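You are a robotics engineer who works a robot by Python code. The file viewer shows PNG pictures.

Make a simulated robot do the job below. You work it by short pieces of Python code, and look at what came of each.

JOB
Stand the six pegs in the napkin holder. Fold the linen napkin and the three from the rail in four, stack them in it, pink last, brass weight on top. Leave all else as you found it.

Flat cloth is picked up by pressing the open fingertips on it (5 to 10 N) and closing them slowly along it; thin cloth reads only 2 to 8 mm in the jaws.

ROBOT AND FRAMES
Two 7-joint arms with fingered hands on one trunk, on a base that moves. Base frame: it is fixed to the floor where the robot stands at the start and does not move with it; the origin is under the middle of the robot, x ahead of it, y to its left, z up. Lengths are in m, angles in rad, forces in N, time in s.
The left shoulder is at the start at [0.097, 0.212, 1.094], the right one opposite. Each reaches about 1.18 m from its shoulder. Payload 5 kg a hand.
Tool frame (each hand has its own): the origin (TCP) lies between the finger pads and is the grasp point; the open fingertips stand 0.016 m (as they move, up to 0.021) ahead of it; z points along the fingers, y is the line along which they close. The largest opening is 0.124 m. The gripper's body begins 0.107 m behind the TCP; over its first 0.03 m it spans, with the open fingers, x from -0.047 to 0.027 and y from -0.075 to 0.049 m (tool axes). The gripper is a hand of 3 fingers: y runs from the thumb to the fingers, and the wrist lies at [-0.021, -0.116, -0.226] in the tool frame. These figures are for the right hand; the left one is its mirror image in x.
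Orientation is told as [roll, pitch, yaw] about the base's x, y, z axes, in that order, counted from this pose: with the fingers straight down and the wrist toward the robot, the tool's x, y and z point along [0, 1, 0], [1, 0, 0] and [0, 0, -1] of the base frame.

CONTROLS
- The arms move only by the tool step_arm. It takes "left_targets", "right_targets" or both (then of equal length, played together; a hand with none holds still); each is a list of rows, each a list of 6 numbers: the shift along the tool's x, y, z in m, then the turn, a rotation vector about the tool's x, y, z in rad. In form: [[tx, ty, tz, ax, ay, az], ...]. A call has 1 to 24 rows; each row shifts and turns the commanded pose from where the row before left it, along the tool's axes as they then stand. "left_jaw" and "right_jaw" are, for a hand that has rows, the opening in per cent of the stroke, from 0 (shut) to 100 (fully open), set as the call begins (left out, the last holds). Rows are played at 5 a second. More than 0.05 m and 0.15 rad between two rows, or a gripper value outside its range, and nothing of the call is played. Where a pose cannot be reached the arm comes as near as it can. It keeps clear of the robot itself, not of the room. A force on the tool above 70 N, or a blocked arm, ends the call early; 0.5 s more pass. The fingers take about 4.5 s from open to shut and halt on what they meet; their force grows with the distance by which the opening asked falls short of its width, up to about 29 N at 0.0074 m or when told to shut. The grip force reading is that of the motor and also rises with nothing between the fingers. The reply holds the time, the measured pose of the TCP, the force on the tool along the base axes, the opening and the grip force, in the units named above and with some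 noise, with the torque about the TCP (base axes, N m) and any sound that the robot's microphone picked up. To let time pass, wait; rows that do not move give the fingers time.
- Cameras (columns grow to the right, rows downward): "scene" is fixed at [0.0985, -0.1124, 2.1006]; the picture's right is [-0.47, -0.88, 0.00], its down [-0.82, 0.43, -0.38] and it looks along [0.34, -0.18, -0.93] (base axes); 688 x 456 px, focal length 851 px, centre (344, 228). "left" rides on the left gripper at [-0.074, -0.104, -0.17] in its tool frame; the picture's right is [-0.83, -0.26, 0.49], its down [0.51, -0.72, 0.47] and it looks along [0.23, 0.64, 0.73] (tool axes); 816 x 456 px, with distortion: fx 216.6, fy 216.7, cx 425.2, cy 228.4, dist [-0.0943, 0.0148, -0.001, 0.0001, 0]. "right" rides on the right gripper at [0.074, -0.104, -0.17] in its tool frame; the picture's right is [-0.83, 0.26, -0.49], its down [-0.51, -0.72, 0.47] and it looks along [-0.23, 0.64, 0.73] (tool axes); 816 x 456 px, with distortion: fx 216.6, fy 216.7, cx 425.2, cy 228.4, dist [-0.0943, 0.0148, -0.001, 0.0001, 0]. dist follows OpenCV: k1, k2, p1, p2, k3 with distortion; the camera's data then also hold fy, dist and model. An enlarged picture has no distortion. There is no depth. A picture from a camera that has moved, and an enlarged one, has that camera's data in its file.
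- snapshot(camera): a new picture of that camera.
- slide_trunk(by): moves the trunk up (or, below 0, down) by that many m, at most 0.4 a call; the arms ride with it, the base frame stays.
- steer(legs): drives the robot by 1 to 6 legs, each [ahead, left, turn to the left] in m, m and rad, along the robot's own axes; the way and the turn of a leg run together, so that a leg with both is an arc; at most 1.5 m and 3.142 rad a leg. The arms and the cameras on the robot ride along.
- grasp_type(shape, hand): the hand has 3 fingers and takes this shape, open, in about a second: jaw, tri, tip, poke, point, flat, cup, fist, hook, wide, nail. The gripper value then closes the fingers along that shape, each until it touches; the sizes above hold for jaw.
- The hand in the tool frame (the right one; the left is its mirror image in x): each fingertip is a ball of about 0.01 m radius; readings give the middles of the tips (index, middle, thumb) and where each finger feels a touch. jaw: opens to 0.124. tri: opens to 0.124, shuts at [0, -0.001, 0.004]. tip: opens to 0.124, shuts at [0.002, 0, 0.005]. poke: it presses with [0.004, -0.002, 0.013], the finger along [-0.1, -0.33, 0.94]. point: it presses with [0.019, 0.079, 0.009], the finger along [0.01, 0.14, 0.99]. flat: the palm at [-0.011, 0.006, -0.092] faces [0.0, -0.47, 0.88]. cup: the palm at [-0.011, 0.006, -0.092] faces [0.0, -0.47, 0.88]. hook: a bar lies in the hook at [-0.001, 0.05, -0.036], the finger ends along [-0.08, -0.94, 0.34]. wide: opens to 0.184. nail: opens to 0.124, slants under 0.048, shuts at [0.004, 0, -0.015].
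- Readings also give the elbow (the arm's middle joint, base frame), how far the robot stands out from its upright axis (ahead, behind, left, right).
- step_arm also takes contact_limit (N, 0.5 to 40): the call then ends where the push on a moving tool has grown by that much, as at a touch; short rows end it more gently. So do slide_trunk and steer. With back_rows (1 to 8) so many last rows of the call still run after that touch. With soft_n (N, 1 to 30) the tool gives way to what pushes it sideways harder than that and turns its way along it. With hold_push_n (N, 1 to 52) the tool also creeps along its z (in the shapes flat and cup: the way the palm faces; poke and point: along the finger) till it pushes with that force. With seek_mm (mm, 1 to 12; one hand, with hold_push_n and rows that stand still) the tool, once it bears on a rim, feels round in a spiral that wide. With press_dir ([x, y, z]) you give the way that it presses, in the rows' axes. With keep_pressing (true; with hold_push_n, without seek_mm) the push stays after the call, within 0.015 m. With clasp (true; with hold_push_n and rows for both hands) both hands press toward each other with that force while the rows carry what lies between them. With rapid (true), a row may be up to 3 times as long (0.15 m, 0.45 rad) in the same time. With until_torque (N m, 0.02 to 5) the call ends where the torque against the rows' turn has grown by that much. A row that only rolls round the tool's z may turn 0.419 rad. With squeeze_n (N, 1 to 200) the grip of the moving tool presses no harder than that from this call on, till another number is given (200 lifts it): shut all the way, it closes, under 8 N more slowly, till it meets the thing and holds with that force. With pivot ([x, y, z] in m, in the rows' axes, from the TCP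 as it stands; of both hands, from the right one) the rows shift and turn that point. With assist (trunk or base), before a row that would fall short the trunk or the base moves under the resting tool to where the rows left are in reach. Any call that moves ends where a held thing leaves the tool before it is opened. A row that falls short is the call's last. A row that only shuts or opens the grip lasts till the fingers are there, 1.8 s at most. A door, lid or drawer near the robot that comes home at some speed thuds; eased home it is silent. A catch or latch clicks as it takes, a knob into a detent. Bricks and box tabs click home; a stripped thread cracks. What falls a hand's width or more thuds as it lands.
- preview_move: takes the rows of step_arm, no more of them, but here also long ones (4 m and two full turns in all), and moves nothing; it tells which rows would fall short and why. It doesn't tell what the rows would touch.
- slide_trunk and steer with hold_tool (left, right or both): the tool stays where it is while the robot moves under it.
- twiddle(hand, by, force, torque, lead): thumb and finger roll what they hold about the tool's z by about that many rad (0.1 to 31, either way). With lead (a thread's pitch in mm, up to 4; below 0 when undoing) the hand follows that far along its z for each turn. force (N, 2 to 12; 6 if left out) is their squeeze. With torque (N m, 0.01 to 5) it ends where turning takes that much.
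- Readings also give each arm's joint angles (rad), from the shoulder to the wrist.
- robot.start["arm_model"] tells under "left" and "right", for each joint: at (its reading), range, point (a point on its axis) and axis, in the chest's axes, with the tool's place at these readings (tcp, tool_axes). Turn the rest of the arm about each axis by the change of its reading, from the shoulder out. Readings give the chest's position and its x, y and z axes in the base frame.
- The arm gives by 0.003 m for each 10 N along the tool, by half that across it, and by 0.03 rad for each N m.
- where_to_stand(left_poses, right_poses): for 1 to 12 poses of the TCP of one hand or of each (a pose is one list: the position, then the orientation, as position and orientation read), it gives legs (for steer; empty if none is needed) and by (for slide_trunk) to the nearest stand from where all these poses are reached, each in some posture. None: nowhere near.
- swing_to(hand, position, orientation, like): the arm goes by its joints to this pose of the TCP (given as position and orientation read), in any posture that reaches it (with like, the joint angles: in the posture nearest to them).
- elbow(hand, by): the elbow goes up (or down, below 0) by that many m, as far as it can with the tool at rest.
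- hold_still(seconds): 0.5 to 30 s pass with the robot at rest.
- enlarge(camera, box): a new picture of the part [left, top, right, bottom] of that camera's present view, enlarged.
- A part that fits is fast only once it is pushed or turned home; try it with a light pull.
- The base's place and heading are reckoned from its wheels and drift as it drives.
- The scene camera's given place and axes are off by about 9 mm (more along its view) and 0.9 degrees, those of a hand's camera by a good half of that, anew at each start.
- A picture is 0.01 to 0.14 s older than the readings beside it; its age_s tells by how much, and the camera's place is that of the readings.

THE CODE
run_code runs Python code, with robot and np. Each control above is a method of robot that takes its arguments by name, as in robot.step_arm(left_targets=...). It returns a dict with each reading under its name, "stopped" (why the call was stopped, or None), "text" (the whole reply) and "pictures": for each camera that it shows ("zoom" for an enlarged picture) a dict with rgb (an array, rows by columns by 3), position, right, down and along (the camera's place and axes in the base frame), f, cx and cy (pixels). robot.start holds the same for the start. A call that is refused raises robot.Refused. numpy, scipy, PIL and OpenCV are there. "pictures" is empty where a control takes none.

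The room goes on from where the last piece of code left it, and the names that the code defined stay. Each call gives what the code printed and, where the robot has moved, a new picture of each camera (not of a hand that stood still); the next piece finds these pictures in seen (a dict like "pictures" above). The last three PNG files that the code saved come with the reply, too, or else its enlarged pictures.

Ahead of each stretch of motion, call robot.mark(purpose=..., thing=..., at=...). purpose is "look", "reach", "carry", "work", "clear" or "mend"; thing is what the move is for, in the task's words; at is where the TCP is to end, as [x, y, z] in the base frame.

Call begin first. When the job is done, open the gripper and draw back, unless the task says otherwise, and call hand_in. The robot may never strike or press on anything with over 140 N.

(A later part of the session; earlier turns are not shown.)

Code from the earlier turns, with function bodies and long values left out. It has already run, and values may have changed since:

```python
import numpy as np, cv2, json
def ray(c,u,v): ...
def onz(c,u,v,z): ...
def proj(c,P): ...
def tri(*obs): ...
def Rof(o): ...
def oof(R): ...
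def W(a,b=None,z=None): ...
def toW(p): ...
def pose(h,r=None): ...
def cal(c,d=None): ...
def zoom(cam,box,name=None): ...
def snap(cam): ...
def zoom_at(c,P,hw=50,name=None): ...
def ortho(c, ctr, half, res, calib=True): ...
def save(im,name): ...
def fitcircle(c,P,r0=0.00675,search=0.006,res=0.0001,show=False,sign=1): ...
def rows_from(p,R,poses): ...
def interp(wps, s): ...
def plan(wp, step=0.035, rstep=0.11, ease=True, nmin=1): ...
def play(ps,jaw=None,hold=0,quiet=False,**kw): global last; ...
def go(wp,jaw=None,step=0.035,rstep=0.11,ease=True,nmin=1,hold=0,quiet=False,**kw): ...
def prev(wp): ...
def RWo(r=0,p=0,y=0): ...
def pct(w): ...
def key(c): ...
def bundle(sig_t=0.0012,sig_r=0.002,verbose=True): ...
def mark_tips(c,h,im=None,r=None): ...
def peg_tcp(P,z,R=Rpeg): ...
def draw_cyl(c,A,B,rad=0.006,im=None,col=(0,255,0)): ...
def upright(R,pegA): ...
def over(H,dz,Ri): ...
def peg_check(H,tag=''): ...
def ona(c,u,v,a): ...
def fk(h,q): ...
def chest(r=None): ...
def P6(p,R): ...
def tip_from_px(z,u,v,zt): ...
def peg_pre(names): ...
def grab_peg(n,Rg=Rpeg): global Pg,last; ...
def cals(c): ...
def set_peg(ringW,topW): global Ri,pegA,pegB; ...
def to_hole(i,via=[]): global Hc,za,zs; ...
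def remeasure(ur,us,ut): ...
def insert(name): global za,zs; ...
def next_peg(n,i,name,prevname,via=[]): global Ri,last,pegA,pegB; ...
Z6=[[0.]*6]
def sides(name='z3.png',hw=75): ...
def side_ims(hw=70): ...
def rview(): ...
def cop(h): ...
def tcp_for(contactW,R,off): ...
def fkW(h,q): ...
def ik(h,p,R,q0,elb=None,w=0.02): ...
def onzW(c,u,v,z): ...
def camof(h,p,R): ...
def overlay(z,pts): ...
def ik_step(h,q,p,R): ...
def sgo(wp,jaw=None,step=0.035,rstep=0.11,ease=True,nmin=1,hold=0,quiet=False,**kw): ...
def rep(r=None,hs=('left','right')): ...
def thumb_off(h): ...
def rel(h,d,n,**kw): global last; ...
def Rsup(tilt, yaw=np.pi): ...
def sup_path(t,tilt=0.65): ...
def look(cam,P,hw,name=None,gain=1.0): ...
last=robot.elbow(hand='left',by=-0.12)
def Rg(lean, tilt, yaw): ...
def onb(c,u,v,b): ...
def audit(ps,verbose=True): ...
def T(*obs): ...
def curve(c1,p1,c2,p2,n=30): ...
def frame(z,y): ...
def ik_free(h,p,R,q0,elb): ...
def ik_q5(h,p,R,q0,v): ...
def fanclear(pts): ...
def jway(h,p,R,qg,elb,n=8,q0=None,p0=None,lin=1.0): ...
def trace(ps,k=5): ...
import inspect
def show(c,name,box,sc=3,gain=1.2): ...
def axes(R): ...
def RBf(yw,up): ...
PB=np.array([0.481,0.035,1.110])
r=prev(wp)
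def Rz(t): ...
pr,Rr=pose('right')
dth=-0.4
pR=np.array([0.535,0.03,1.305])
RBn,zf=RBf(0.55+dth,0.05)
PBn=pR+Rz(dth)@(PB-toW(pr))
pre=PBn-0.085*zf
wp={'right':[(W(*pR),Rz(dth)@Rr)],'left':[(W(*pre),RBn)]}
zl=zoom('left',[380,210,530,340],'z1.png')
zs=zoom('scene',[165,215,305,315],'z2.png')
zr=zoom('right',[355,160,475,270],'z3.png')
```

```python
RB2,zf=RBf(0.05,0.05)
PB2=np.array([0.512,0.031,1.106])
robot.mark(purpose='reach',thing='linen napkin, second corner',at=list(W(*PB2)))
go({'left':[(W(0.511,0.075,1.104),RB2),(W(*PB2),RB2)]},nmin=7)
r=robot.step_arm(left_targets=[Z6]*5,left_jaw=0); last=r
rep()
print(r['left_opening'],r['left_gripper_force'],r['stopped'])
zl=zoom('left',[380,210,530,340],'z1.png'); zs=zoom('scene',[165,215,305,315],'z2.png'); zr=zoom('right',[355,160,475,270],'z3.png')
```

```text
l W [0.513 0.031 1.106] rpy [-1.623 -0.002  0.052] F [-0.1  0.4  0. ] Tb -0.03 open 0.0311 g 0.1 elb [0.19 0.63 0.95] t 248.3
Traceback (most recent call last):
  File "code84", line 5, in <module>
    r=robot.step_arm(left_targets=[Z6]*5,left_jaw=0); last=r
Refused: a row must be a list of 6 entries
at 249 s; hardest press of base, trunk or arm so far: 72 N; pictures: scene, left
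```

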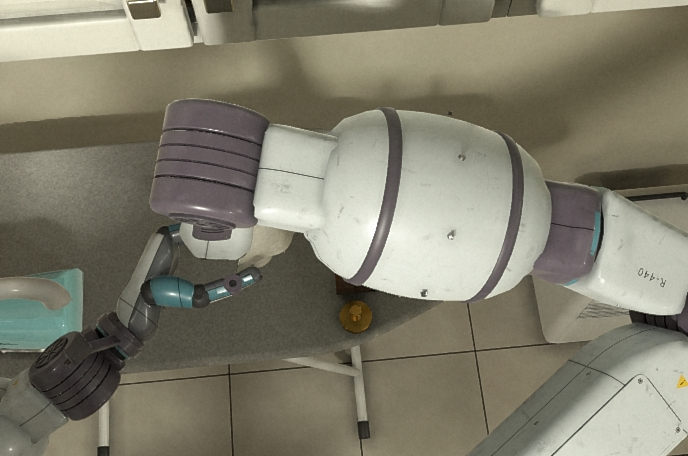

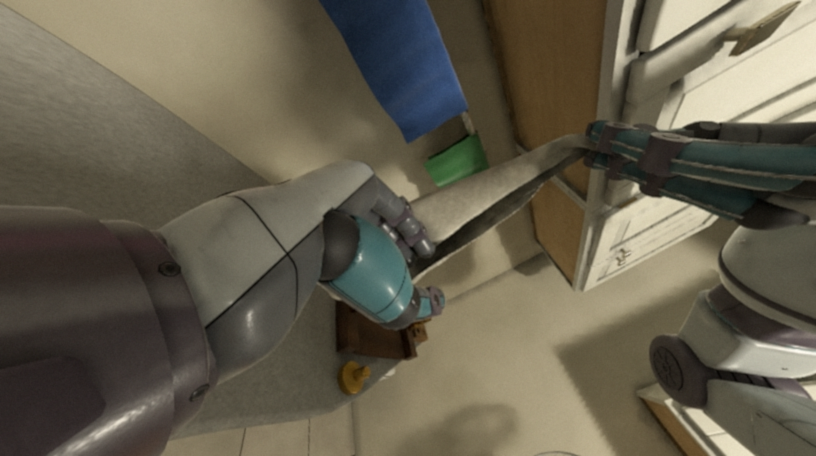

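```python
print(Z6)
zl=zoom('left',[380,210,530,340],'z1.png'); zs=zoom('scene',[185,215,315,305],'z2.png'); zr=zoom('right',[355,160,475,270],'z3.png')
```

```text
[[0.0, 0.0, 0.0, 0.0, 0.0, 0.0]]
at 250 s; hardest press of base, trunk or arm so far: 72 N; pictures: z1.png, z2.png, z3.png
```

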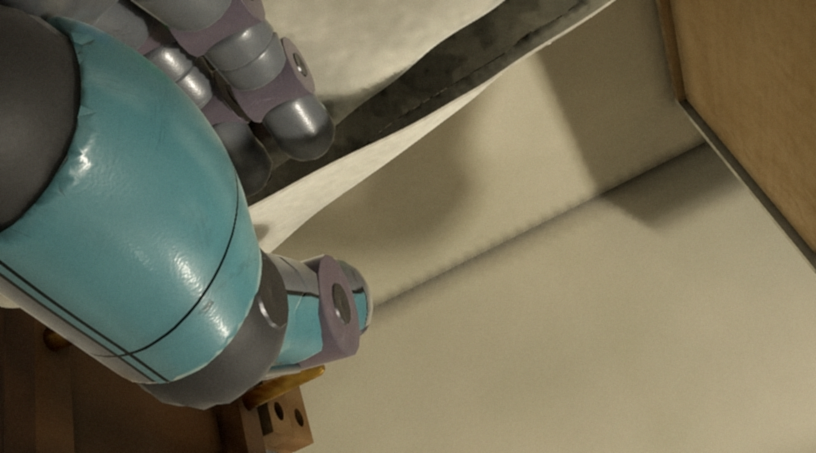

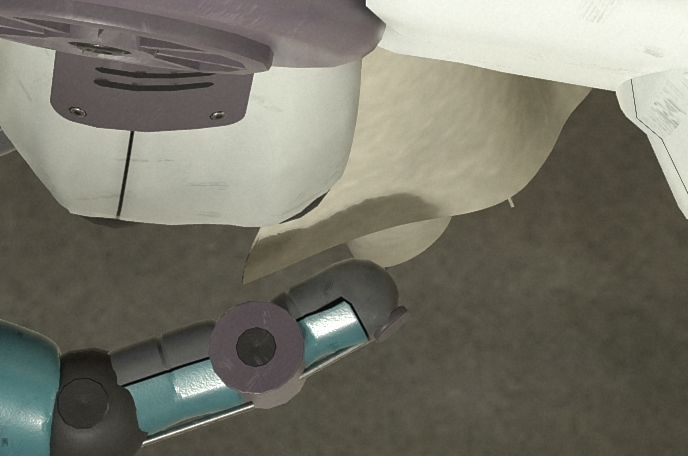

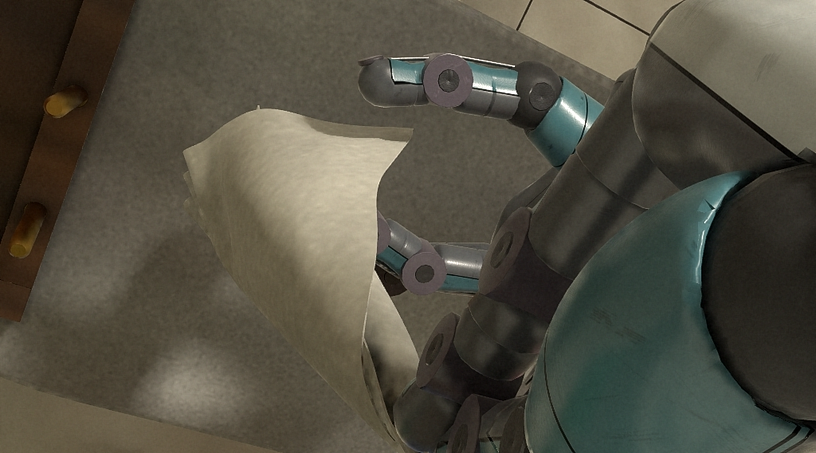

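```python
print('B',T((zs,243,283),(zr,413,128)))
print('thumb',T((zs,358,298),(zr,382,82)))
print(curve(zs,[(243,283),(300,260),(360,237),(420,221),(470,212)],zr,[(413,128),(370,127),(330,122),(290,111),(260,108),(240,113)]))
print(curve(zl,[(252,203),(300,178),(360,147),(420,118),(480,85),(560,38)],zr,[(413,128),(408,145),(390,165),(378,190),(376,230),(374,270),(366,310),(363,350),(372,390)]))
```

```text
B (array([0.497, 0.053, 1.088]), [0.0003, 0.0003])
thumb (array([0.482, 0.023, 1.115]), [0.0007, 0.0007])
[[ 0.498  0.053  1.084  0.   ]
 [ 0.505  0.04   1.078  0.   ]
 [ 0.511  0.025  1.078  0.   ]
 [ 0.514  0.01   1.078  0.   ]
 [ 0.518 -0.002  1.071  0.   ]]
[[0.507 0.05  1.101 0.   ]
 [0.511 0.044 1.114 0.   ]
 [0.515 0.038 1.131 0.   ]
 [0.518 0.032 1.149 0.   ]
 [0.521 0.029 1.168 0.   ]
 [0.525 0.025 1.193 0.   ]]
at 250 s; hardest press of base, trunk or arm so far: 72 N; pictures: none, as the robot has not moved
```

```python
r=robot.step_arm(left_targets=Z6*4,left_jaw=0); last=r
print(r['left_opening'],r['left_gripper_force'],r['stopped'])
zl=zoom('left',[380,210,530,340],'z1.png'); zs=zoom('scene',[185,215,315,305],'z2.png'); zr=zoom('right',[355,160,475,270],'z3.png')
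```

```text
0.0 29.5 None
at 253 s; hardest press of base, trunk or arm so far: 72 N; pictures: scene, left, z1.png, z2.png, z3.png
```

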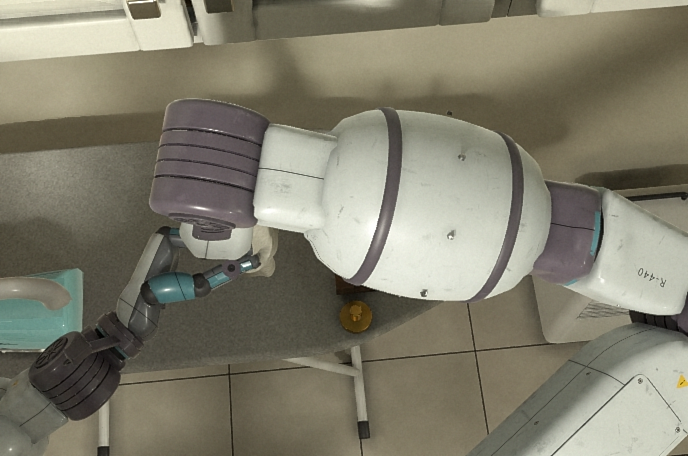

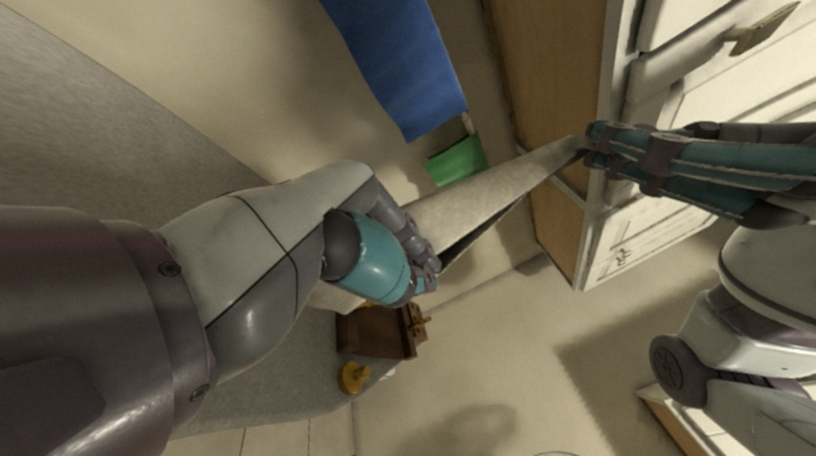

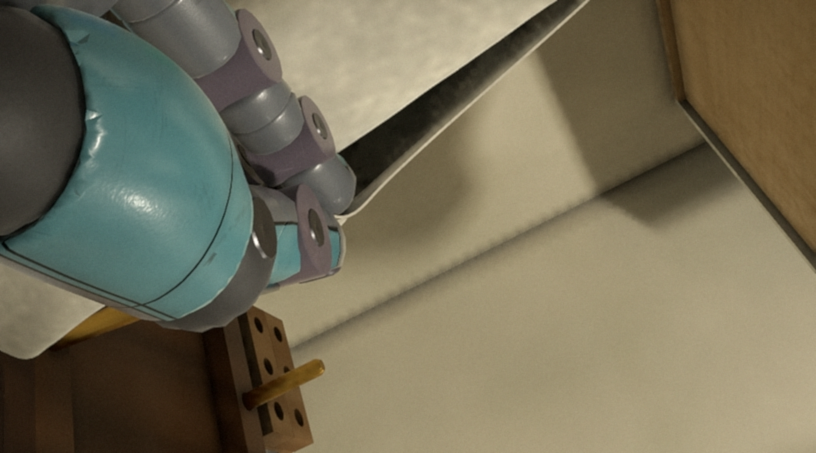

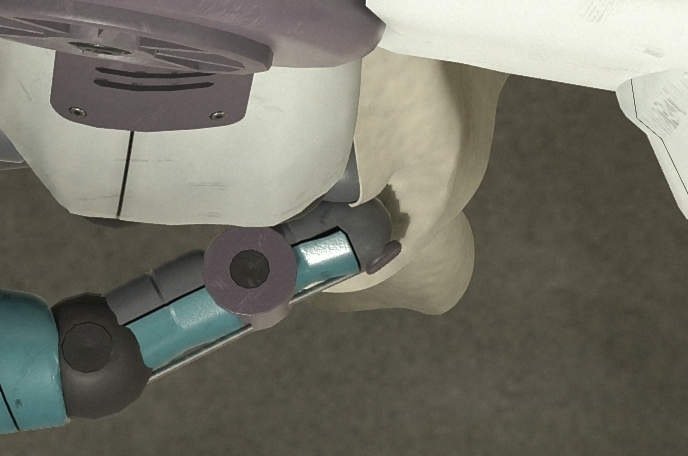

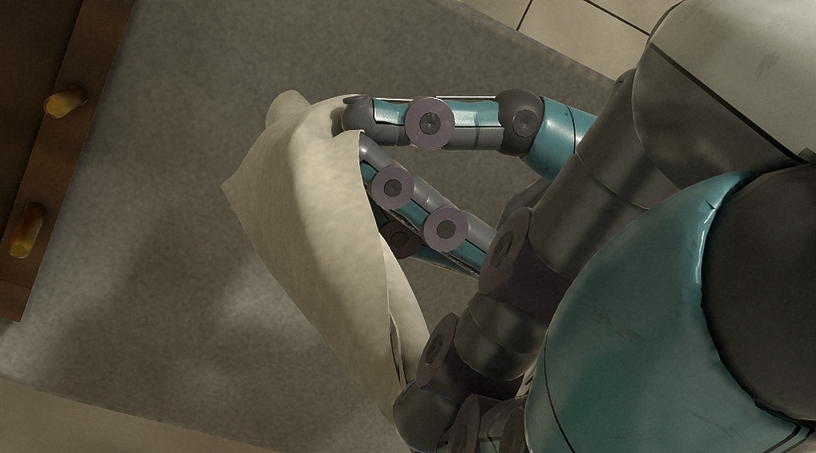

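```python
wp={'left':[(W(0.50,0.13,1.135),Rg(-1.05,0.0,0)),(W(0.51,0.195,1.175),Rg(-0.55,0.0,0)),(W(0.515,0.21,1.185),Rg(-0.35,-0.05,0))],
    'right':[(W(0.53,0.015,1.285),Rz(-0.25)@Rr),(W(0.52,-0.005,1.235),Rz(-0.1)@Rg(0.35,0.85,np.pi)),(W(0.515,-0.012,1.185),Rg(0.35,0.8,np.pi))]}
for l,r_ in zip(wp['left'],wp['right']): print(np.linalg.norm(l[0]-r_[0]))
ps=plan(wp); audit(ps); r=prev(wp)
wpS={'left':wp['left']+[(W(0.515,0.215,1.135),Rg(-0.3,0,0)),(W(0.67,0.215,0.985),Rg(-0.2,0.3,0)),(W(0.53,0.215,0.905),Rg(-0.15,0.55,0))],
     'right':wp['right']+[(W(0.515,-0.02,1.135),Rg(0.3,0.7,np.pi)),(W(0.67,-0.02,0.985),Rg(0.2,0.6,np.pi)),(W(0.53,-0.02,0.905),Rg(0.15,0.7,np.pi))]}
audit(plan(wpS))
```

```text
0.19137659209004632
0.20904544960366875
0.222
audit left fan 0.620 cab 0.089 limit 0.00 elbow end [0.4  0.74 1.3 ] q [ 1.58  0.8  -1.24  2.45  1.   -1.51  1.7 ]
audit right fan 0.089 cab 0.090 limit 0.10 elbow end [ 0.23 -0.45  1.34] q [ 1.65  1.27 -1.24  2.4   1.7  -1.43 -2.23]
every row is in reach
left fingertips at the last pose, as now bent (base frame): [[0.556, -0.019, 1.182], [0.562, 0.003, 1.176], [0.548, -0.005, 1.181]]
right fingertips at the last pose, as now bent (base frame): [[0.47, -0.22, 1.177], [0.473, -0.193, 1.182], [0.474, -0.209, 1.188]]
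audit left fan 0.596 cab 0.092 limit 0.00 elbow end [0.33 0.71 1.1 ] q [ 1.07  0.71 -1.75  2.29 -0.47 -1.5   1.78]
audit right fan 0.009 cab 0.042 limit 0.10 elbow end [ 0.27 -0.42  1.25] q [ 1.32  1.11 -1.54  2.23  1.16 -1.26 -2.08]
at 253 s; hardest press of base, trunk or arm so far: 72 N; pictures: scene
```

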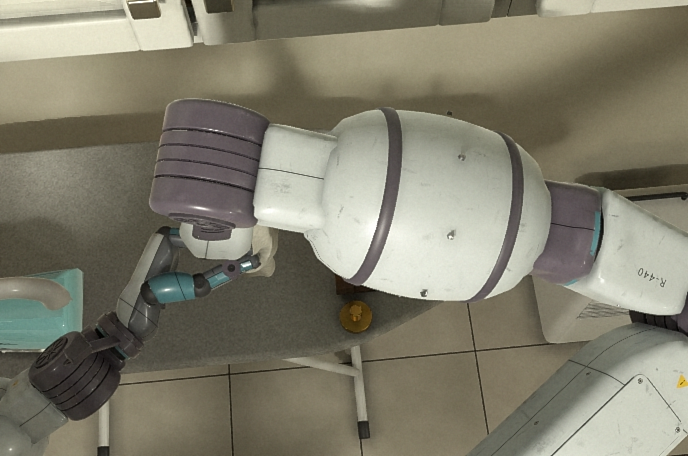

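```python
for tl,ll in [(0.5,0.15),(0.35,0.15),(0.5,0.0)]:
    wpS={'left':[(W(0.505,0.13,1.135),Rg(-1.05,0.0,0)),(W(0.52,0.19,1.17),Rg(-0.55,-0.1,0)),(W(0.525,0.205,1.175),Rg(-0.3,-0.15,0)),(W(0.525,0.215,1.135),Rg(-0.25,-0.1,0)),(W(0.68,0.215,0.985),Rg(-0.2,0.3,0)),(W(0.54,0.215,0.905),Rg(-0.15,0.55,0))],
     'right':[(W(0.53,0.015,1.285),Rz(-0.25)@Rr),(W(0.525,-0.005,1.23),Rz(-0.1)@Rg(0.35,0.8,np.pi)),(W(0.525,-0.015,1.175),Rg(0.3,0.65,np.pi)),(W(0.525,-0.02,1.135),Rg(0.25,0.6,np.pi)),(W(0.68,-0.02,0.985),Rg(ll,tl,np.pi)),(W(0.54,-0.02,0.905),Rg(ll,tl,np.pi))]}
    print(tl,ll); audit(plan(wpS))
trace(plan(wpS),3)
print(last['trunk travel left (down, up)'], last['stands out'])
```

```text
0.5 0.15
audit left fan 0.598 cab 0.083 limit 0.04 elbow end [0.34 0.71 1.11] q [ 1.1   0.71 -1.76  2.27 -0.45 -1.49  1.8 ]
audit right fan 0.032 cab 0.017 limit 0.11 elbow end [ 0.3  -0.4   1.25] q [ 1.36  1.04 -1.52  2.09  1.42 -1.37 -2.18]
0.35 0.15
audit left fan 0.598 cab 0.083 limit 0.04 elbow end [0.34 0.71 1.11] q [ 1.1   0.71 -1.76  2.27 -0.45 -1.49  1.8 ]
audit right fan 0.049 cab 0.009 limit 0.11 elbow end [ 0.32 -0.39  1.24] q [ 1.38  1.   -1.52  2.    1.57 -1.46 -2.23]
0.5 0.0
audit left fan 0.598 cab 0.083 limit 0.04 elbow end [0.34 0.71 1.11] q [ 1.1   0.71 -1.76  2.27 -0.45 -1.49  1.8 ]
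audit right fan 0.056 cab 0.017 limit 0.11 elbow end [ 0.32 -0.38  1.24] q [ 1.39  0.98 -1.56  2.09  1.35 -1.47 -2.01]
l [0.51 0.04 1.11] [ 0.56  0.55 -0.96  2.25 -0.12 -0.46  2.27] [[0.21, 0.65, 0.96], [0.39, 0.26, 1.09]]
l [0.51 0.09 1.12] [ 0.87  0.77 -1.11  2.4   0.17 -0.72  2.15] [[0.28, 0.73, 1.08], [0.39, 0.31, 1.17]]
l [0.51 0.14 1.14] [ 1.17  0.88 -1.2   2.48  0.54 -0.96  1.98] [[0.32, 0.77, 1.18], [0.4, 0.34, 1.26]]
l [0.52 0.18 1.16] [ 1.44  0.86 -1.23  2.45  0.89 -1.24  1.81] [[0.37, 0.76, 1.25], [0.42, 0.33, 1.34]]
l [0.52 0.2  1.17] [ 1.62  0.76 -1.28  2.37  1.1  -1.51  1.67] [[0.41, 0.73, 1.3], [0.44, 0.29, 1.4]]
l [0.57 0.22 1.1 ] [ 1.53  0.77 -1.42  2.34  0.77 -1.46  1.63] [[0.4, 0.73, 1.27], [0.45, 0.29, 1.31]]
l [0.64 0.22 1.03] [ 1.43  0.74 -1.52  2.21  0.41 -1.32  1.62] [[0.4, 0.72, 1.23], [0.48, 0.28, 1.22]]
l [0.64 0.22 0.96] [ 1.3   0.73 -1.6   2.18  0.04 -1.3   1.7 ] [[0.38, 0.71, 1.18], [0.46, 0.28, 1.13]]
l [0.55 0.22 0.91] [ 1.13  0.72 -1.74  2.27 -0.38 -1.47  1.79] [[0.35, 0.71, 1.12], [0.34, 0.27, 1.05]]
l [0.54 0.22 0.9 ] [ 1.1   0.71 -1.76  2.27 -0.45 -1.49  1.8 ] [[0.34, 0.71, 1.11], [0.33, 0.27, 1.03]]
r [0.53 0.03 1.3 ] [ 1.88  1.04 -1.18  2.38  1.68 -1.62 -1.64] [[0.32, -0.4, 1.39], [0.42, 0.01, 1.53]]
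r [0.53 0.02 1.29] [ 1.85  1.09 -1.18  2.39  1.69 -1.59 -1.76] [[0.3, -0.41, 1.39], [0.42, -0.0, 1.52]]
r [0.53 0.01 1.27] [ 1.81  1.14 -1.18  2.4   1.71 -1.55 -1.89] [[0.28, -0.42, 1.37], [0.42, -0.02, 1.5]]
r [ 0.53 -0.    1.24] [ 1.74  1.2  -1.2   2.38  1.74 -1.51 -2.05] [[0.26, -0.44, 1.36], [0.44, -0.05, 1.47]]
r [ 0.53 -0.01  1.18] [ 1.67  1.19 -1.26  2.3   1.79 -1.54 -2.2 ] [[0.26, -0.44, 1.34], [0.48, -0.06, 1.42]]
r [ 0.57 -0.02  1.1 ] [ 1.59  1.09 -1.36  2.18  1.66 -1.56 -2.17] [[0.3, -0.41, 1.31], [0.54, -0.04, 1.35]]
r [ 0.64 -0.02  1.03] [ 1.55  0.93 -1.44  1.94  1.55 -1.58 -2.18] [[0.36, -0.37, 1.29], [0.62, -0.01, 1.28]]
r [ 0.64 -0.02  0.96] [ 1.5   0.88 -1.5   1.87  1.47 -1.56 -2.15] [[0.37, -0.35, 1.26], [0.64, 0.0, 1.22]]
r [ 0.55 -0.02  0.91] [ 1.41  0.97 -1.55  2.07  1.37 -1.48 -2.03] [[0.33, -0.38, 1.25], [0.55, 0.0, 1.17]]
r [ 0.54 -0.02  0.9 ] [ 1.39  0.98 -1.56  2.09  1.35 -1.47 -2.01] [[0.32, -0.38, 1.24], [0.53, 0.0, 1.16]]
[-0.539, 0.024] [0.54, 0.26, 0.51, 0.69]
at 253 s; hardest press of base, trunk or arm so far: 72 N; pictures: none, as the robot has not moved
```

```python
wp={'left':[(W(0.503,0.13,1.135),Rg(-1.05,0.0,0)),(W(0.52,0.19,1.17),Rg(-0.55,-0.1,0)),(W(0.525,0.207,1.18),Rg(-0.35,-0.12,0))],
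    'right':[(W(0.53,0.015,1.285),Rz(-0.25)@Rr),(W(0.525,-0.005,1.23),Rz(-0.1)@Rg(0.35,0.85,np.pi)),(W(0.525,-0.017,1.18),Rg(0.3,0.8,np.pi))]}
robot.mark(purpose='work',thing='linen napkin, spread its hem for the first fold',at=list(W(0.525,0.207,1.18)))
sgo(wp,nmin=16,hold=4)
print(last['left_gripper_force'],last['right_gripper_force'])
zs=zoom('scene',[90,170,330,330],'z1.png'); zl=zoom('left',[330,130,620,400],'z2.png'); zr=zoom('right',[280,130,560,330],'z3.png')
```

```text
audit left fan 0.618 cab 0.086 limit 0.03 elbow end [0.4  0.74 1.3 ] q [ 1.6   0.79 -1.26  2.39  1.07 -1.49  1.68]
audit right fan 0.089 cab 0.085 limit 0.11 elbow end [ 0.24 -0.45  1.34] q [ 1.66  1.25 -1.26  2.39  1.66 -1.46 -2.19]
l W [0.524 0.207 1.18 ] rpy [-0.351  0.128 -0.   ] F [ 0.5 -2.3 -0.1] Tb 0.03 open 0.0 g 29.1 elb [0.4  0.73 1.29] t 257.5
r W [ 0.525 -0.017  1.179] rpy [-0.302  0.796  3.141] F [-0.   2.8  0.4] Tb 0.06 open 0.0 g 29.0 elb [ 0.24 -0.45  1.34] t 257.5
29.1 29.0
at 259 s; hardest press of base, trunk or arm so far: 72 N; pictures: scene, right, left, z1.png, z2.png, z3.png
```

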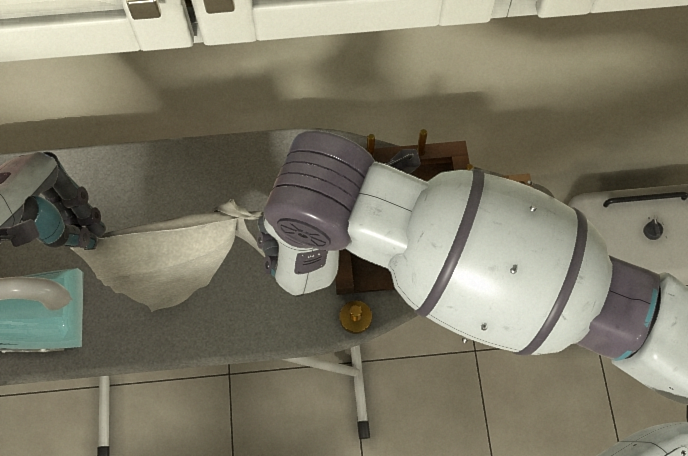

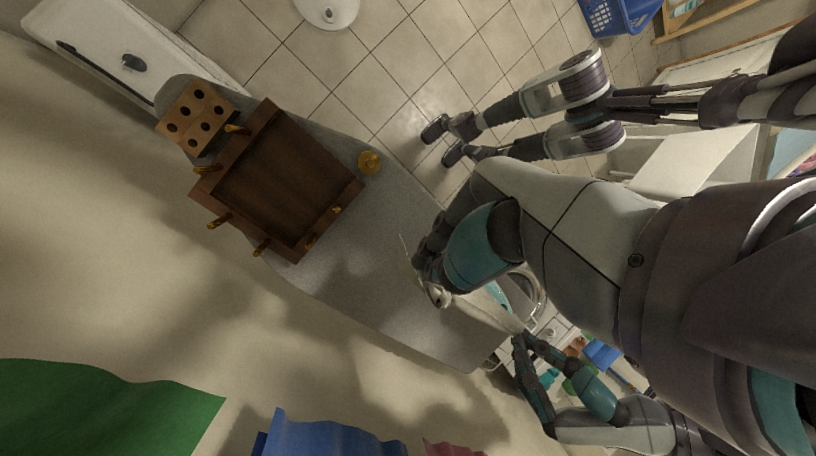

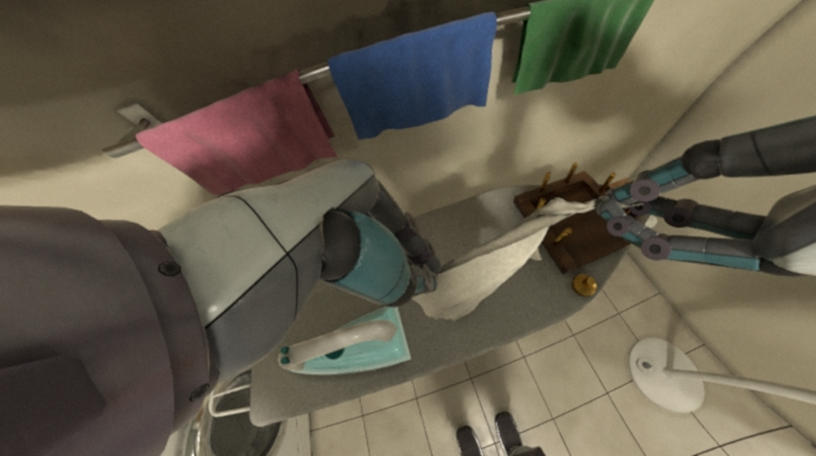

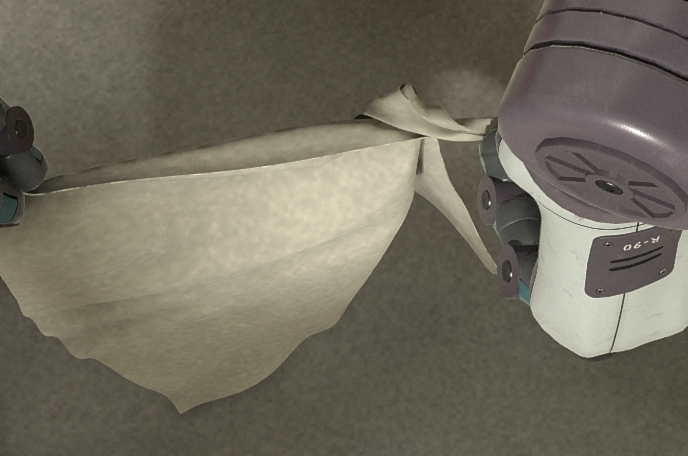

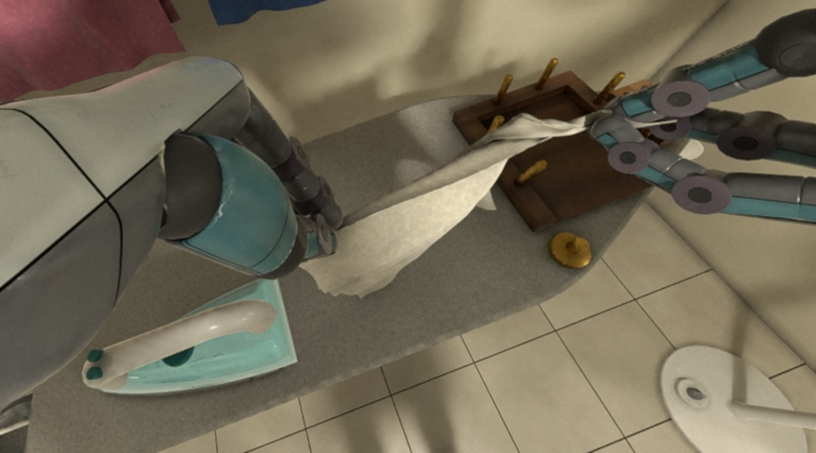

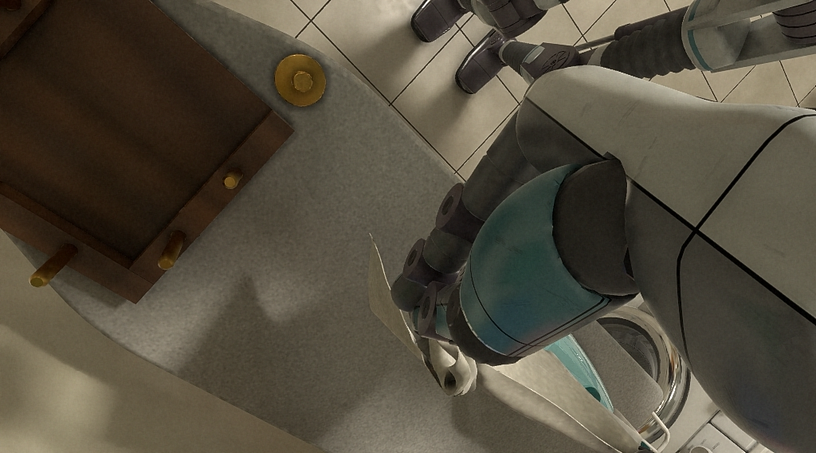

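```python
zs=zoom('scene',[195,185,285,265],'z1.png'); zl=zoom('left',[500,175,620,265],'z2.png'); zr=zoom('right',[390,225,500,325],'z3.png')
```

```text
at 260 s; hardest press of base, trunk or arm so far: 72 N; pictures: z1.png, z2.png, z3.png
```

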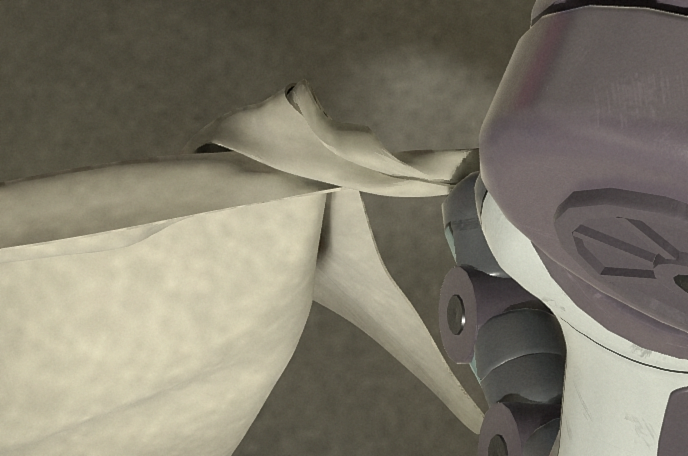

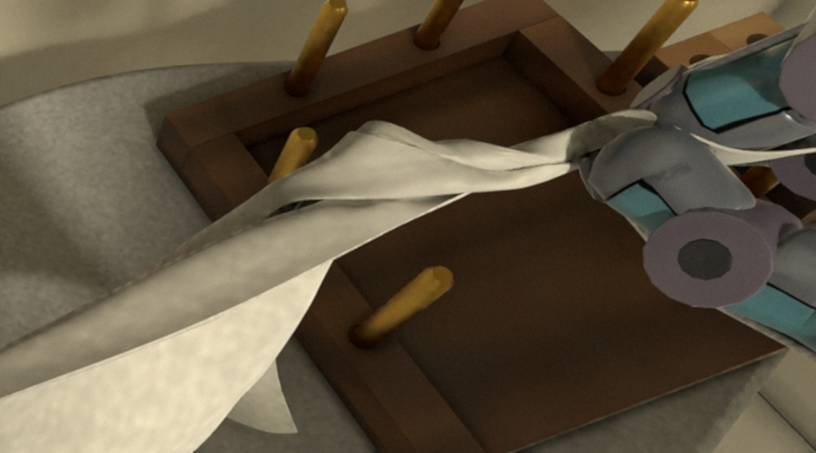

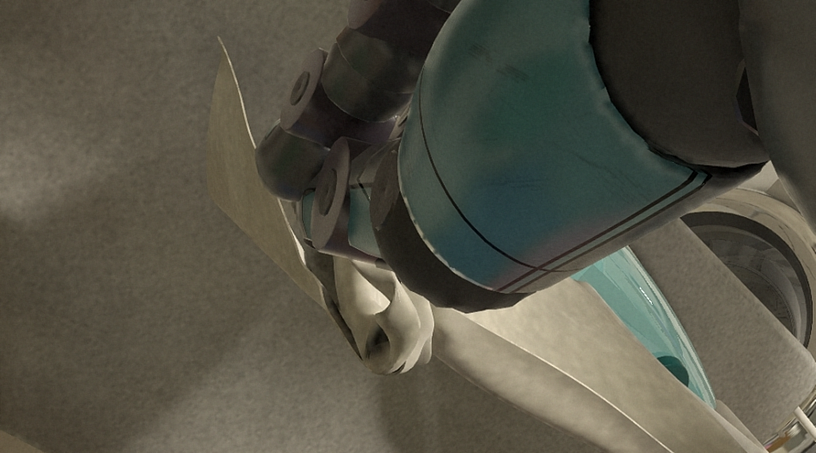

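```python
print('flap tip',T((zl,296,432),(zr,220,38)))
print('bundle top',T((zs,297,82),(zl,375,124)))
print('cross',T((zs,340,188),(zl,465,193)))
zs2=zoom('scene',[60,170,300,330]); zl2=zoom('left',[390,170,620,350],'z2.png')
zs3=zoom('scene',[205,190,270,235],'z1.png')
zr3=zoom('right',[400,260,560,360],'z3.png')
```

```text
flap tip (array([0.535, 0.013, 1.003]), [0.002, 0.002])
bundle top (array([0.557, 0.039, 1.17 ]), [0.0001, 0.0001])
cross (array([0.534, 0.031, 1.168]), [0.0004, 0.0004])
at 260 s; hardest press of base, trunk or arm so far: 72 N; pictures: z2.png, z1.png, z3.png
```

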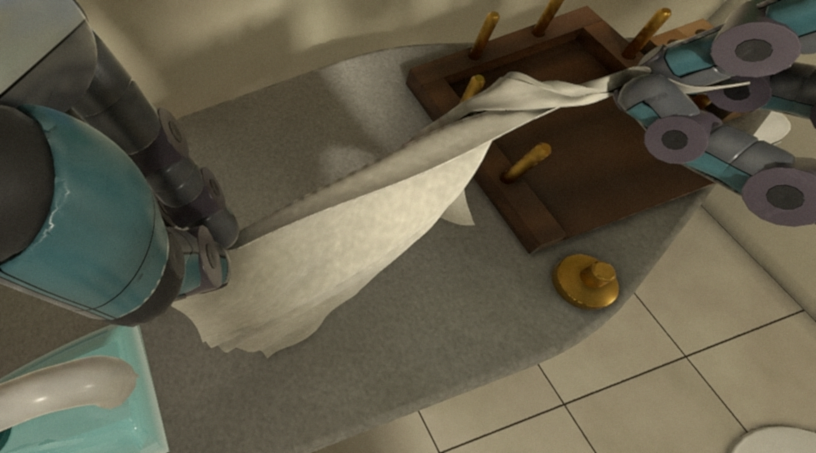

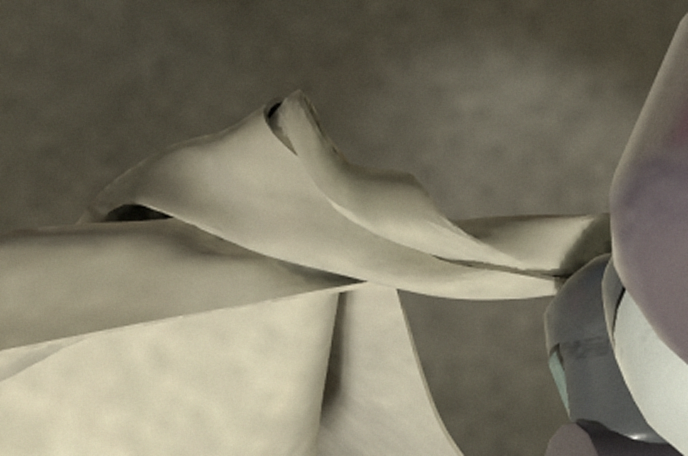

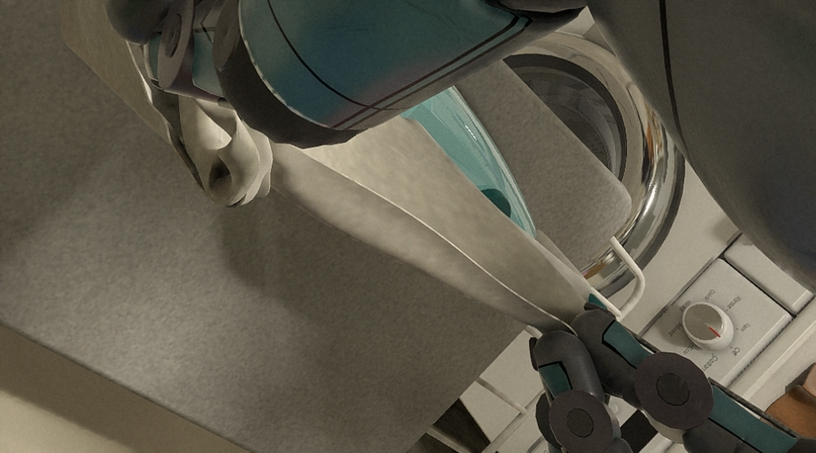

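```python
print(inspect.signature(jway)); 
pr,Rr=pose('right'); q0=np.array(last['right_joint angles']); print(q0)
pE=np.array([0.525,-0.005,1.18])
for tl in (0.0,-0.1):
  wp={'right':[(W(0.53,0.0,1.18),Rg(0.45,0.5,2.5)),(W(0.53,0.005,1.18),Rg(0.3,0.2,1.8)),(W(0.53,0.005,1.18),Rg(0.3,0.0,1.1)),(W(0.53,0.0,1.18),Rg(0.4,tl,0.5)),(W(*pE),Rg(0.45,tl,0.0))]}
  ps=plan(wp); audit(ps); trace(ps,3)
```

```text
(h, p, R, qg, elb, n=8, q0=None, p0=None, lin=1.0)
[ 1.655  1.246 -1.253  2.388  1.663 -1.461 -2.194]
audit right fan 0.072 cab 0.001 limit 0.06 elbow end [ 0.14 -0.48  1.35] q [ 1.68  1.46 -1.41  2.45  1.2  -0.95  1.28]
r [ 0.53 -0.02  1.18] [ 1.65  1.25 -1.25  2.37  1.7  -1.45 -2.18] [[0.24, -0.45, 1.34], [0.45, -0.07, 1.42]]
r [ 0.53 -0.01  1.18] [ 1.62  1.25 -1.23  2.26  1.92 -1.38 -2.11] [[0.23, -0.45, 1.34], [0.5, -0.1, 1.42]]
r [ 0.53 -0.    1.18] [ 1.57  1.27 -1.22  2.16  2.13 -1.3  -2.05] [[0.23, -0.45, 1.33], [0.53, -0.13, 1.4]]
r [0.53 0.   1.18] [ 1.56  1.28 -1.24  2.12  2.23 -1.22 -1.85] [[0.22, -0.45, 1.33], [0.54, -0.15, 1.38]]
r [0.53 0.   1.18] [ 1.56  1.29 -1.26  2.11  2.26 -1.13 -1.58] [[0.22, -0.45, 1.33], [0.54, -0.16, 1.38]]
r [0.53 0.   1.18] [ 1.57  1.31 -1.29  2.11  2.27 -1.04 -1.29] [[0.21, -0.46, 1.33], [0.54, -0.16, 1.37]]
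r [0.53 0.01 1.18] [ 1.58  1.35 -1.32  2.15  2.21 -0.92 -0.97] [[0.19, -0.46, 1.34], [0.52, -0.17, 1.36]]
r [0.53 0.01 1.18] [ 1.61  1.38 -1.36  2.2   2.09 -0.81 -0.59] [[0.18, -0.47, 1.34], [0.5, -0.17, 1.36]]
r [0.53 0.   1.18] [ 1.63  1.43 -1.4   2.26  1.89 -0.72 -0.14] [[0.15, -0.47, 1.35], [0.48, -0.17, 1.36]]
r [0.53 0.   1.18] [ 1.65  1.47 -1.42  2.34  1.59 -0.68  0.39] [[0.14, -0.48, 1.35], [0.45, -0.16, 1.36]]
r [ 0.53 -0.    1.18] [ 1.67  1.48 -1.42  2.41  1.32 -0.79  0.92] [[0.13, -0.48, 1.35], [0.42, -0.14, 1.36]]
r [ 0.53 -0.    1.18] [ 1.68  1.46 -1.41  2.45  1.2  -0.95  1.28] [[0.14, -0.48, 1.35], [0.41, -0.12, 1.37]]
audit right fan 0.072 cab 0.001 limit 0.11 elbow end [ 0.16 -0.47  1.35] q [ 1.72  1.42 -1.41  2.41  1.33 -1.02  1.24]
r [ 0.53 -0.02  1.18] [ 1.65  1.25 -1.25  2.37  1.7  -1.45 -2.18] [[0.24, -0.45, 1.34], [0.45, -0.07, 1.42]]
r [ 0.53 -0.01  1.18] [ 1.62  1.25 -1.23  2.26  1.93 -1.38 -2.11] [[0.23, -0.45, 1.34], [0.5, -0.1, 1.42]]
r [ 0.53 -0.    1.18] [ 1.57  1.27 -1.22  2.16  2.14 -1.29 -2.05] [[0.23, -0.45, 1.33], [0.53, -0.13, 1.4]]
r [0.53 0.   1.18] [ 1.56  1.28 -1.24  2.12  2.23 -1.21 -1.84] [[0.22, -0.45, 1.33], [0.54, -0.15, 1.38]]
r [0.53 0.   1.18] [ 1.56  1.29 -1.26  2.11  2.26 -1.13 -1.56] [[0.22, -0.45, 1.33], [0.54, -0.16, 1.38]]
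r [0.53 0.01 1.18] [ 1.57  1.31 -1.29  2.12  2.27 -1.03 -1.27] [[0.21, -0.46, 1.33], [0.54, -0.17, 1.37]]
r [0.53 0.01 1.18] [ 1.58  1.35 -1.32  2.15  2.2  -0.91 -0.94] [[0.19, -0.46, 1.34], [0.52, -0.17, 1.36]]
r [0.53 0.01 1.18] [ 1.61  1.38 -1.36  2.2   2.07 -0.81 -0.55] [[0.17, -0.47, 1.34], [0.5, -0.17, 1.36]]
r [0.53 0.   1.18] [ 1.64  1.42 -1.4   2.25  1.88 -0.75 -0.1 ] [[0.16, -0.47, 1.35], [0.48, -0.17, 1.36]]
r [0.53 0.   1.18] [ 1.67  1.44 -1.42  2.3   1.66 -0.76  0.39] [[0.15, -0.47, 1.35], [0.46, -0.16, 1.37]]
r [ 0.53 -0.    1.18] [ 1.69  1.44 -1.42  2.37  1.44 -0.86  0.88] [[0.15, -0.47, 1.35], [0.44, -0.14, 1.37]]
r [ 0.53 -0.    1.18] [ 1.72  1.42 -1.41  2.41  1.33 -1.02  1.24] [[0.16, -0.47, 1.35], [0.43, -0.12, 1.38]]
at 260 s; hardest press of base, trunk or arm so far: 72 N; pictures: none, as the robot has not moved
```

```python
wp={'right':[(W(0.505,0.0,1.17),Rg(0.5,0.6,2.6)),(W(0.495,0.01,1.165),Rg(0.45,0.3,1.9)),(W(0.50,0.01,1.165),Rg(0.45,0.05,1.2)),(W(0.515,0.005,1.168),Rg(0.45,-0.1,0.55)),(W(0.525,-0.005,1.172),Rg(0.5,-0.1,0.0))]}
ps=plan(wp); audit(ps); trace(ps,3); r=prev(wp)
```

```text
audit right fan 0.074 cab 0.041 limit 0.11 elbow end [ 0.15 -0.47  1.35] q [ 1.65  1.44 -1.38  2.4   1.33 -0.95  1.24]
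r [ 0.52 -0.02  1.18] [ 1.65  1.25 -1.25  2.37  1.7  -1.44 -2.19] [[0.23, -0.45, 1.34], [0.45, -0.07, 1.42]]
r [ 0.51 -0.01  1.17] [ 1.6   1.3  -1.23  2.29  1.94 -1.32 -2.17] [[0.21, -0.46, 1.34], [0.48, -0.11, 1.4]]
r [0.5  0.   1.17] [ 1.53  1.34 -1.23  2.23  2.16 -1.2  -2.16] [[0.19, -0.46, 1.33], [0.5, -0.15, 1.38]]
r [0.5  0.   1.17] [ 1.51  1.35 -1.25  2.2   2.26 -1.13 -1.95] [[0.19, -0.46, 1.33], [0.5, -0.16, 1.36]]
r [0.5  0.01 1.17] [ 1.49  1.38 -1.27  2.19  2.35 -1.03 -1.75] [[0.18, -0.47, 1.33], [0.51, -0.17, 1.35]]
r [0.5  0.01 1.16] [ 1.47  1.41 -1.29  2.19  2.41 -0.92 -1.53] [[0.16, -0.47, 1.33], [0.5, -0.18, 1.33]]
r [0.5  0.01 1.16] [ 1.48  1.44 -1.32  2.21  2.39 -0.79 -1.24] [[0.15, -0.47, 1.33], [0.49, -0.19, 1.32]]
r [0.5  0.01 1.16] [ 1.49  1.47 -1.35  2.24  2.32 -0.68 -0.89] [[0.13, -0.48, 1.34], [0.47, -0.19, 1.32]]
r [0.51 0.01 1.17] [ 1.53  1.49 -1.39  2.29  2.08 -0.61 -0.39] [[0.13, -0.48, 1.34], [0.46, -0.19, 1.32]]
r [0.51 0.01 1.17] [ 1.58  1.49 -1.4   2.33  1.76 -0.64  0.19] [[0.13, -0.48, 1.35], [0.45, -0.17, 1.34]]
r [0.52 0.   1.17] [ 1.62  1.48 -1.4   2.37  1.51 -0.74  0.73] [[0.13, -0.48, 1.35], [0.44, -0.16, 1.35]]
r [ 0.52 -0.    1.17] [ 1.64  1.45 -1.39  2.4   1.34 -0.92  1.17] [[0.14, -0.47, 1.35], [0.43, -0.14, 1.37]]
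r [ 0.53 -0.    1.17] [ 1.65  1.44 -1.38  2.4   1.33 -0.95  1.24] [[0.15, -0.47, 1.35], [0.43, -0.13, 1.37]]
every row is in reach
right fingertips at the last pose, as now bent (base frame): [[0.487, -0.203, 1.172], [0.479, -0.225, 1.158], [0.475, -0.212, 1.169]]
at 260 s; hardest press of base, trunk or arm so far: 72 N; pictures: scene
```

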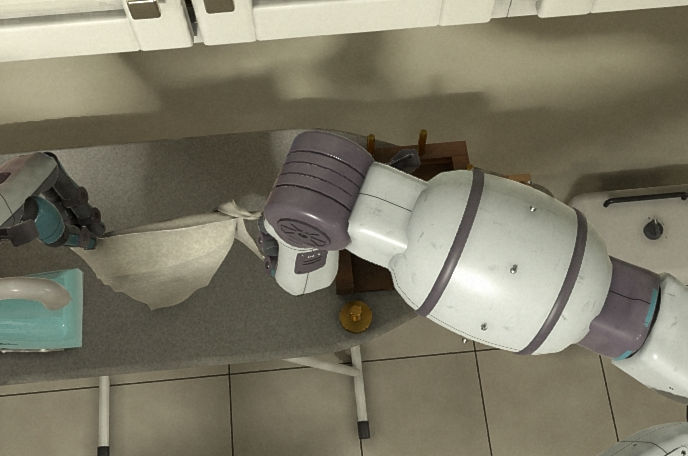

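```python
robot.mark(purpose='mend',thing='linen napkin, unwind the twist at the right corner',at=list(W(0.525,-0.005,1.172)))
sgo(wp,hold=3)
print(last['left_gripper_force'],last['right_gripper_force'],last['hardest press of base, trunk or arm so far'])
zs=zoom('scene',[70,170,330,340],'z1.png'); zl=zoom('left',[390,150,660,370],'z2.png'); zr=zoom('right',[220,130,500,350],'z3.png')
```

```text
audit right fan 0.074 cab 0.041 limit 0.11 elbow end [ 0.15 -0.47  1.35] q [ 1.65  1.44 -1.38  2.4   1.33 -0.95  1.24]
r W [ 0.525 -0.005  1.173] rpy [ 0.498  0.096 -0.004] F [-0.4  1.6  0.1] Tb -0.09 open 0.0 g 28.8 elb [ 0.15 -0.47  1.35] t 268.2
28.9 28.8 72 N
at 269 s; hardest press of base, trunk or arm so far: 72 N; pictures: scene, right, z1.png, z2.png, z3.png
```

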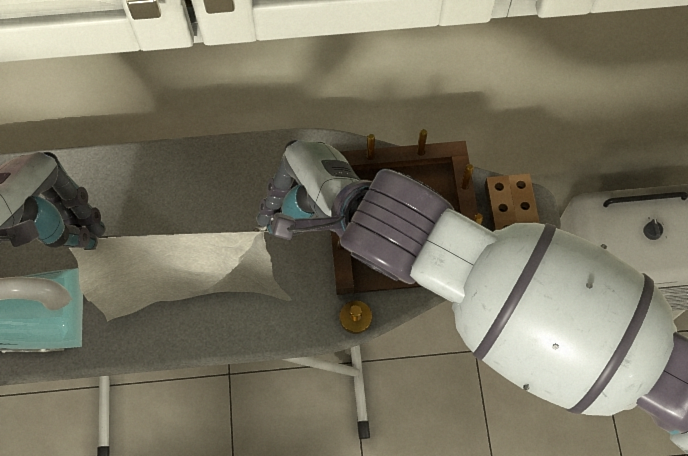

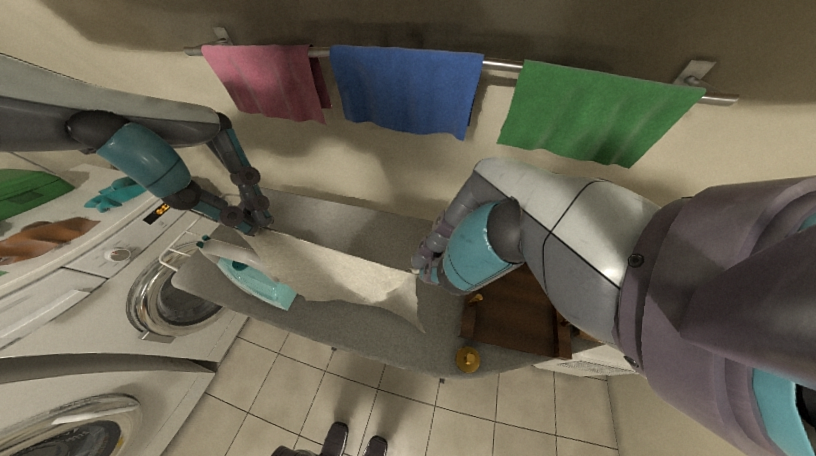

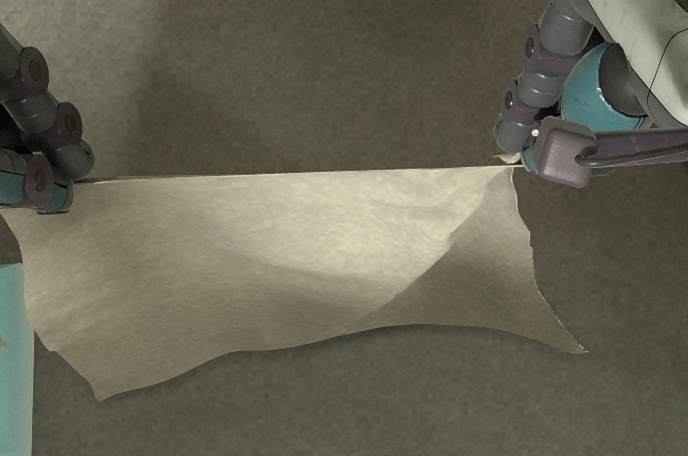

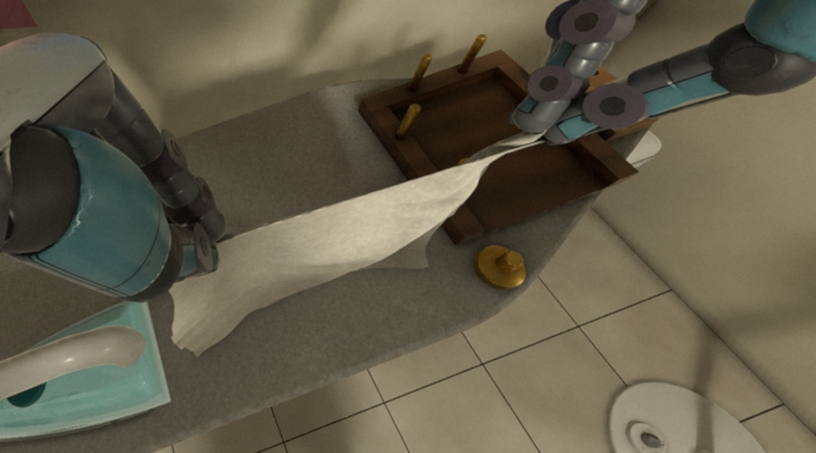

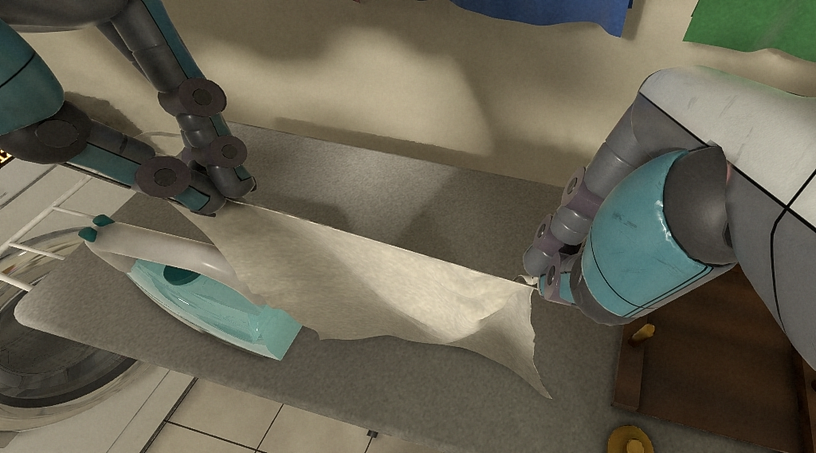

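```python
print('BL',T((zs,99,401),(zl,198,357)))
print('BR',T((zs,587,352),(zl,427,268)),T((zs,587,352),(zr,551,399)))
print('top L',T((zs,80,182),(zr,228,201)),'top R',T((zs,512,167),(zr,531,287)))
hs=[(99,401),(150,383),(200,364),(235,352),(280,349),(340,337),(400,325),(460,326),(520,334),(587,352)]
hr=[(240,290),(275,310),(300,325),(320,339),(360,339),(400,338),(440,345),(470,350),(510,372),(551,399)]
print(curve(zs,hs,zr,hr))
zs1=zoom('scene',[235,205,315,265],'z1.png'); zl1=zoom('left',[520,175,620,255],'z2.png'); zr1=zoom('right',[380,235,450,295],'z3.png')
```

```text
BL (array([0.5  , 0.252, 0.908]), [0.0009, 0.0009])
BR (array([ 0.506, -0.015,  0.916]), [0.0011, 0.0011]) (array([ 0.509, -0.013,  0.902]), [0.0007, 0.0007])
top L (array([0.517, 0.191, 1.176]), [0.0002, 0.0002]) top R (array([0.506, 0.002, 1.189]), [0.001, 0.001])
[[ 0.503  0.254  0.899  0.   ]
 [ 0.509  0.224  0.907  0.   ]
 [ 0.512  0.193  0.925  0.   ]
 [ 0.519  0.176  0.92   0.   ]
 [ 0.534  0.16   0.872  0.   ]
 [ 0.536  0.125  0.88   0.   ]
 [ 0.534  0.089  0.898  0.   ]
 [ 0.523  0.054  0.922  0.   ]
 [ 0.515  0.021  0.925  0.   ]
 [ 0.509 -0.013  0.902  0.001]]
at 269 s; hardest press of base, trunk or arm so far: 72 N; pictures: z1.png, z2.png, z3.png
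```

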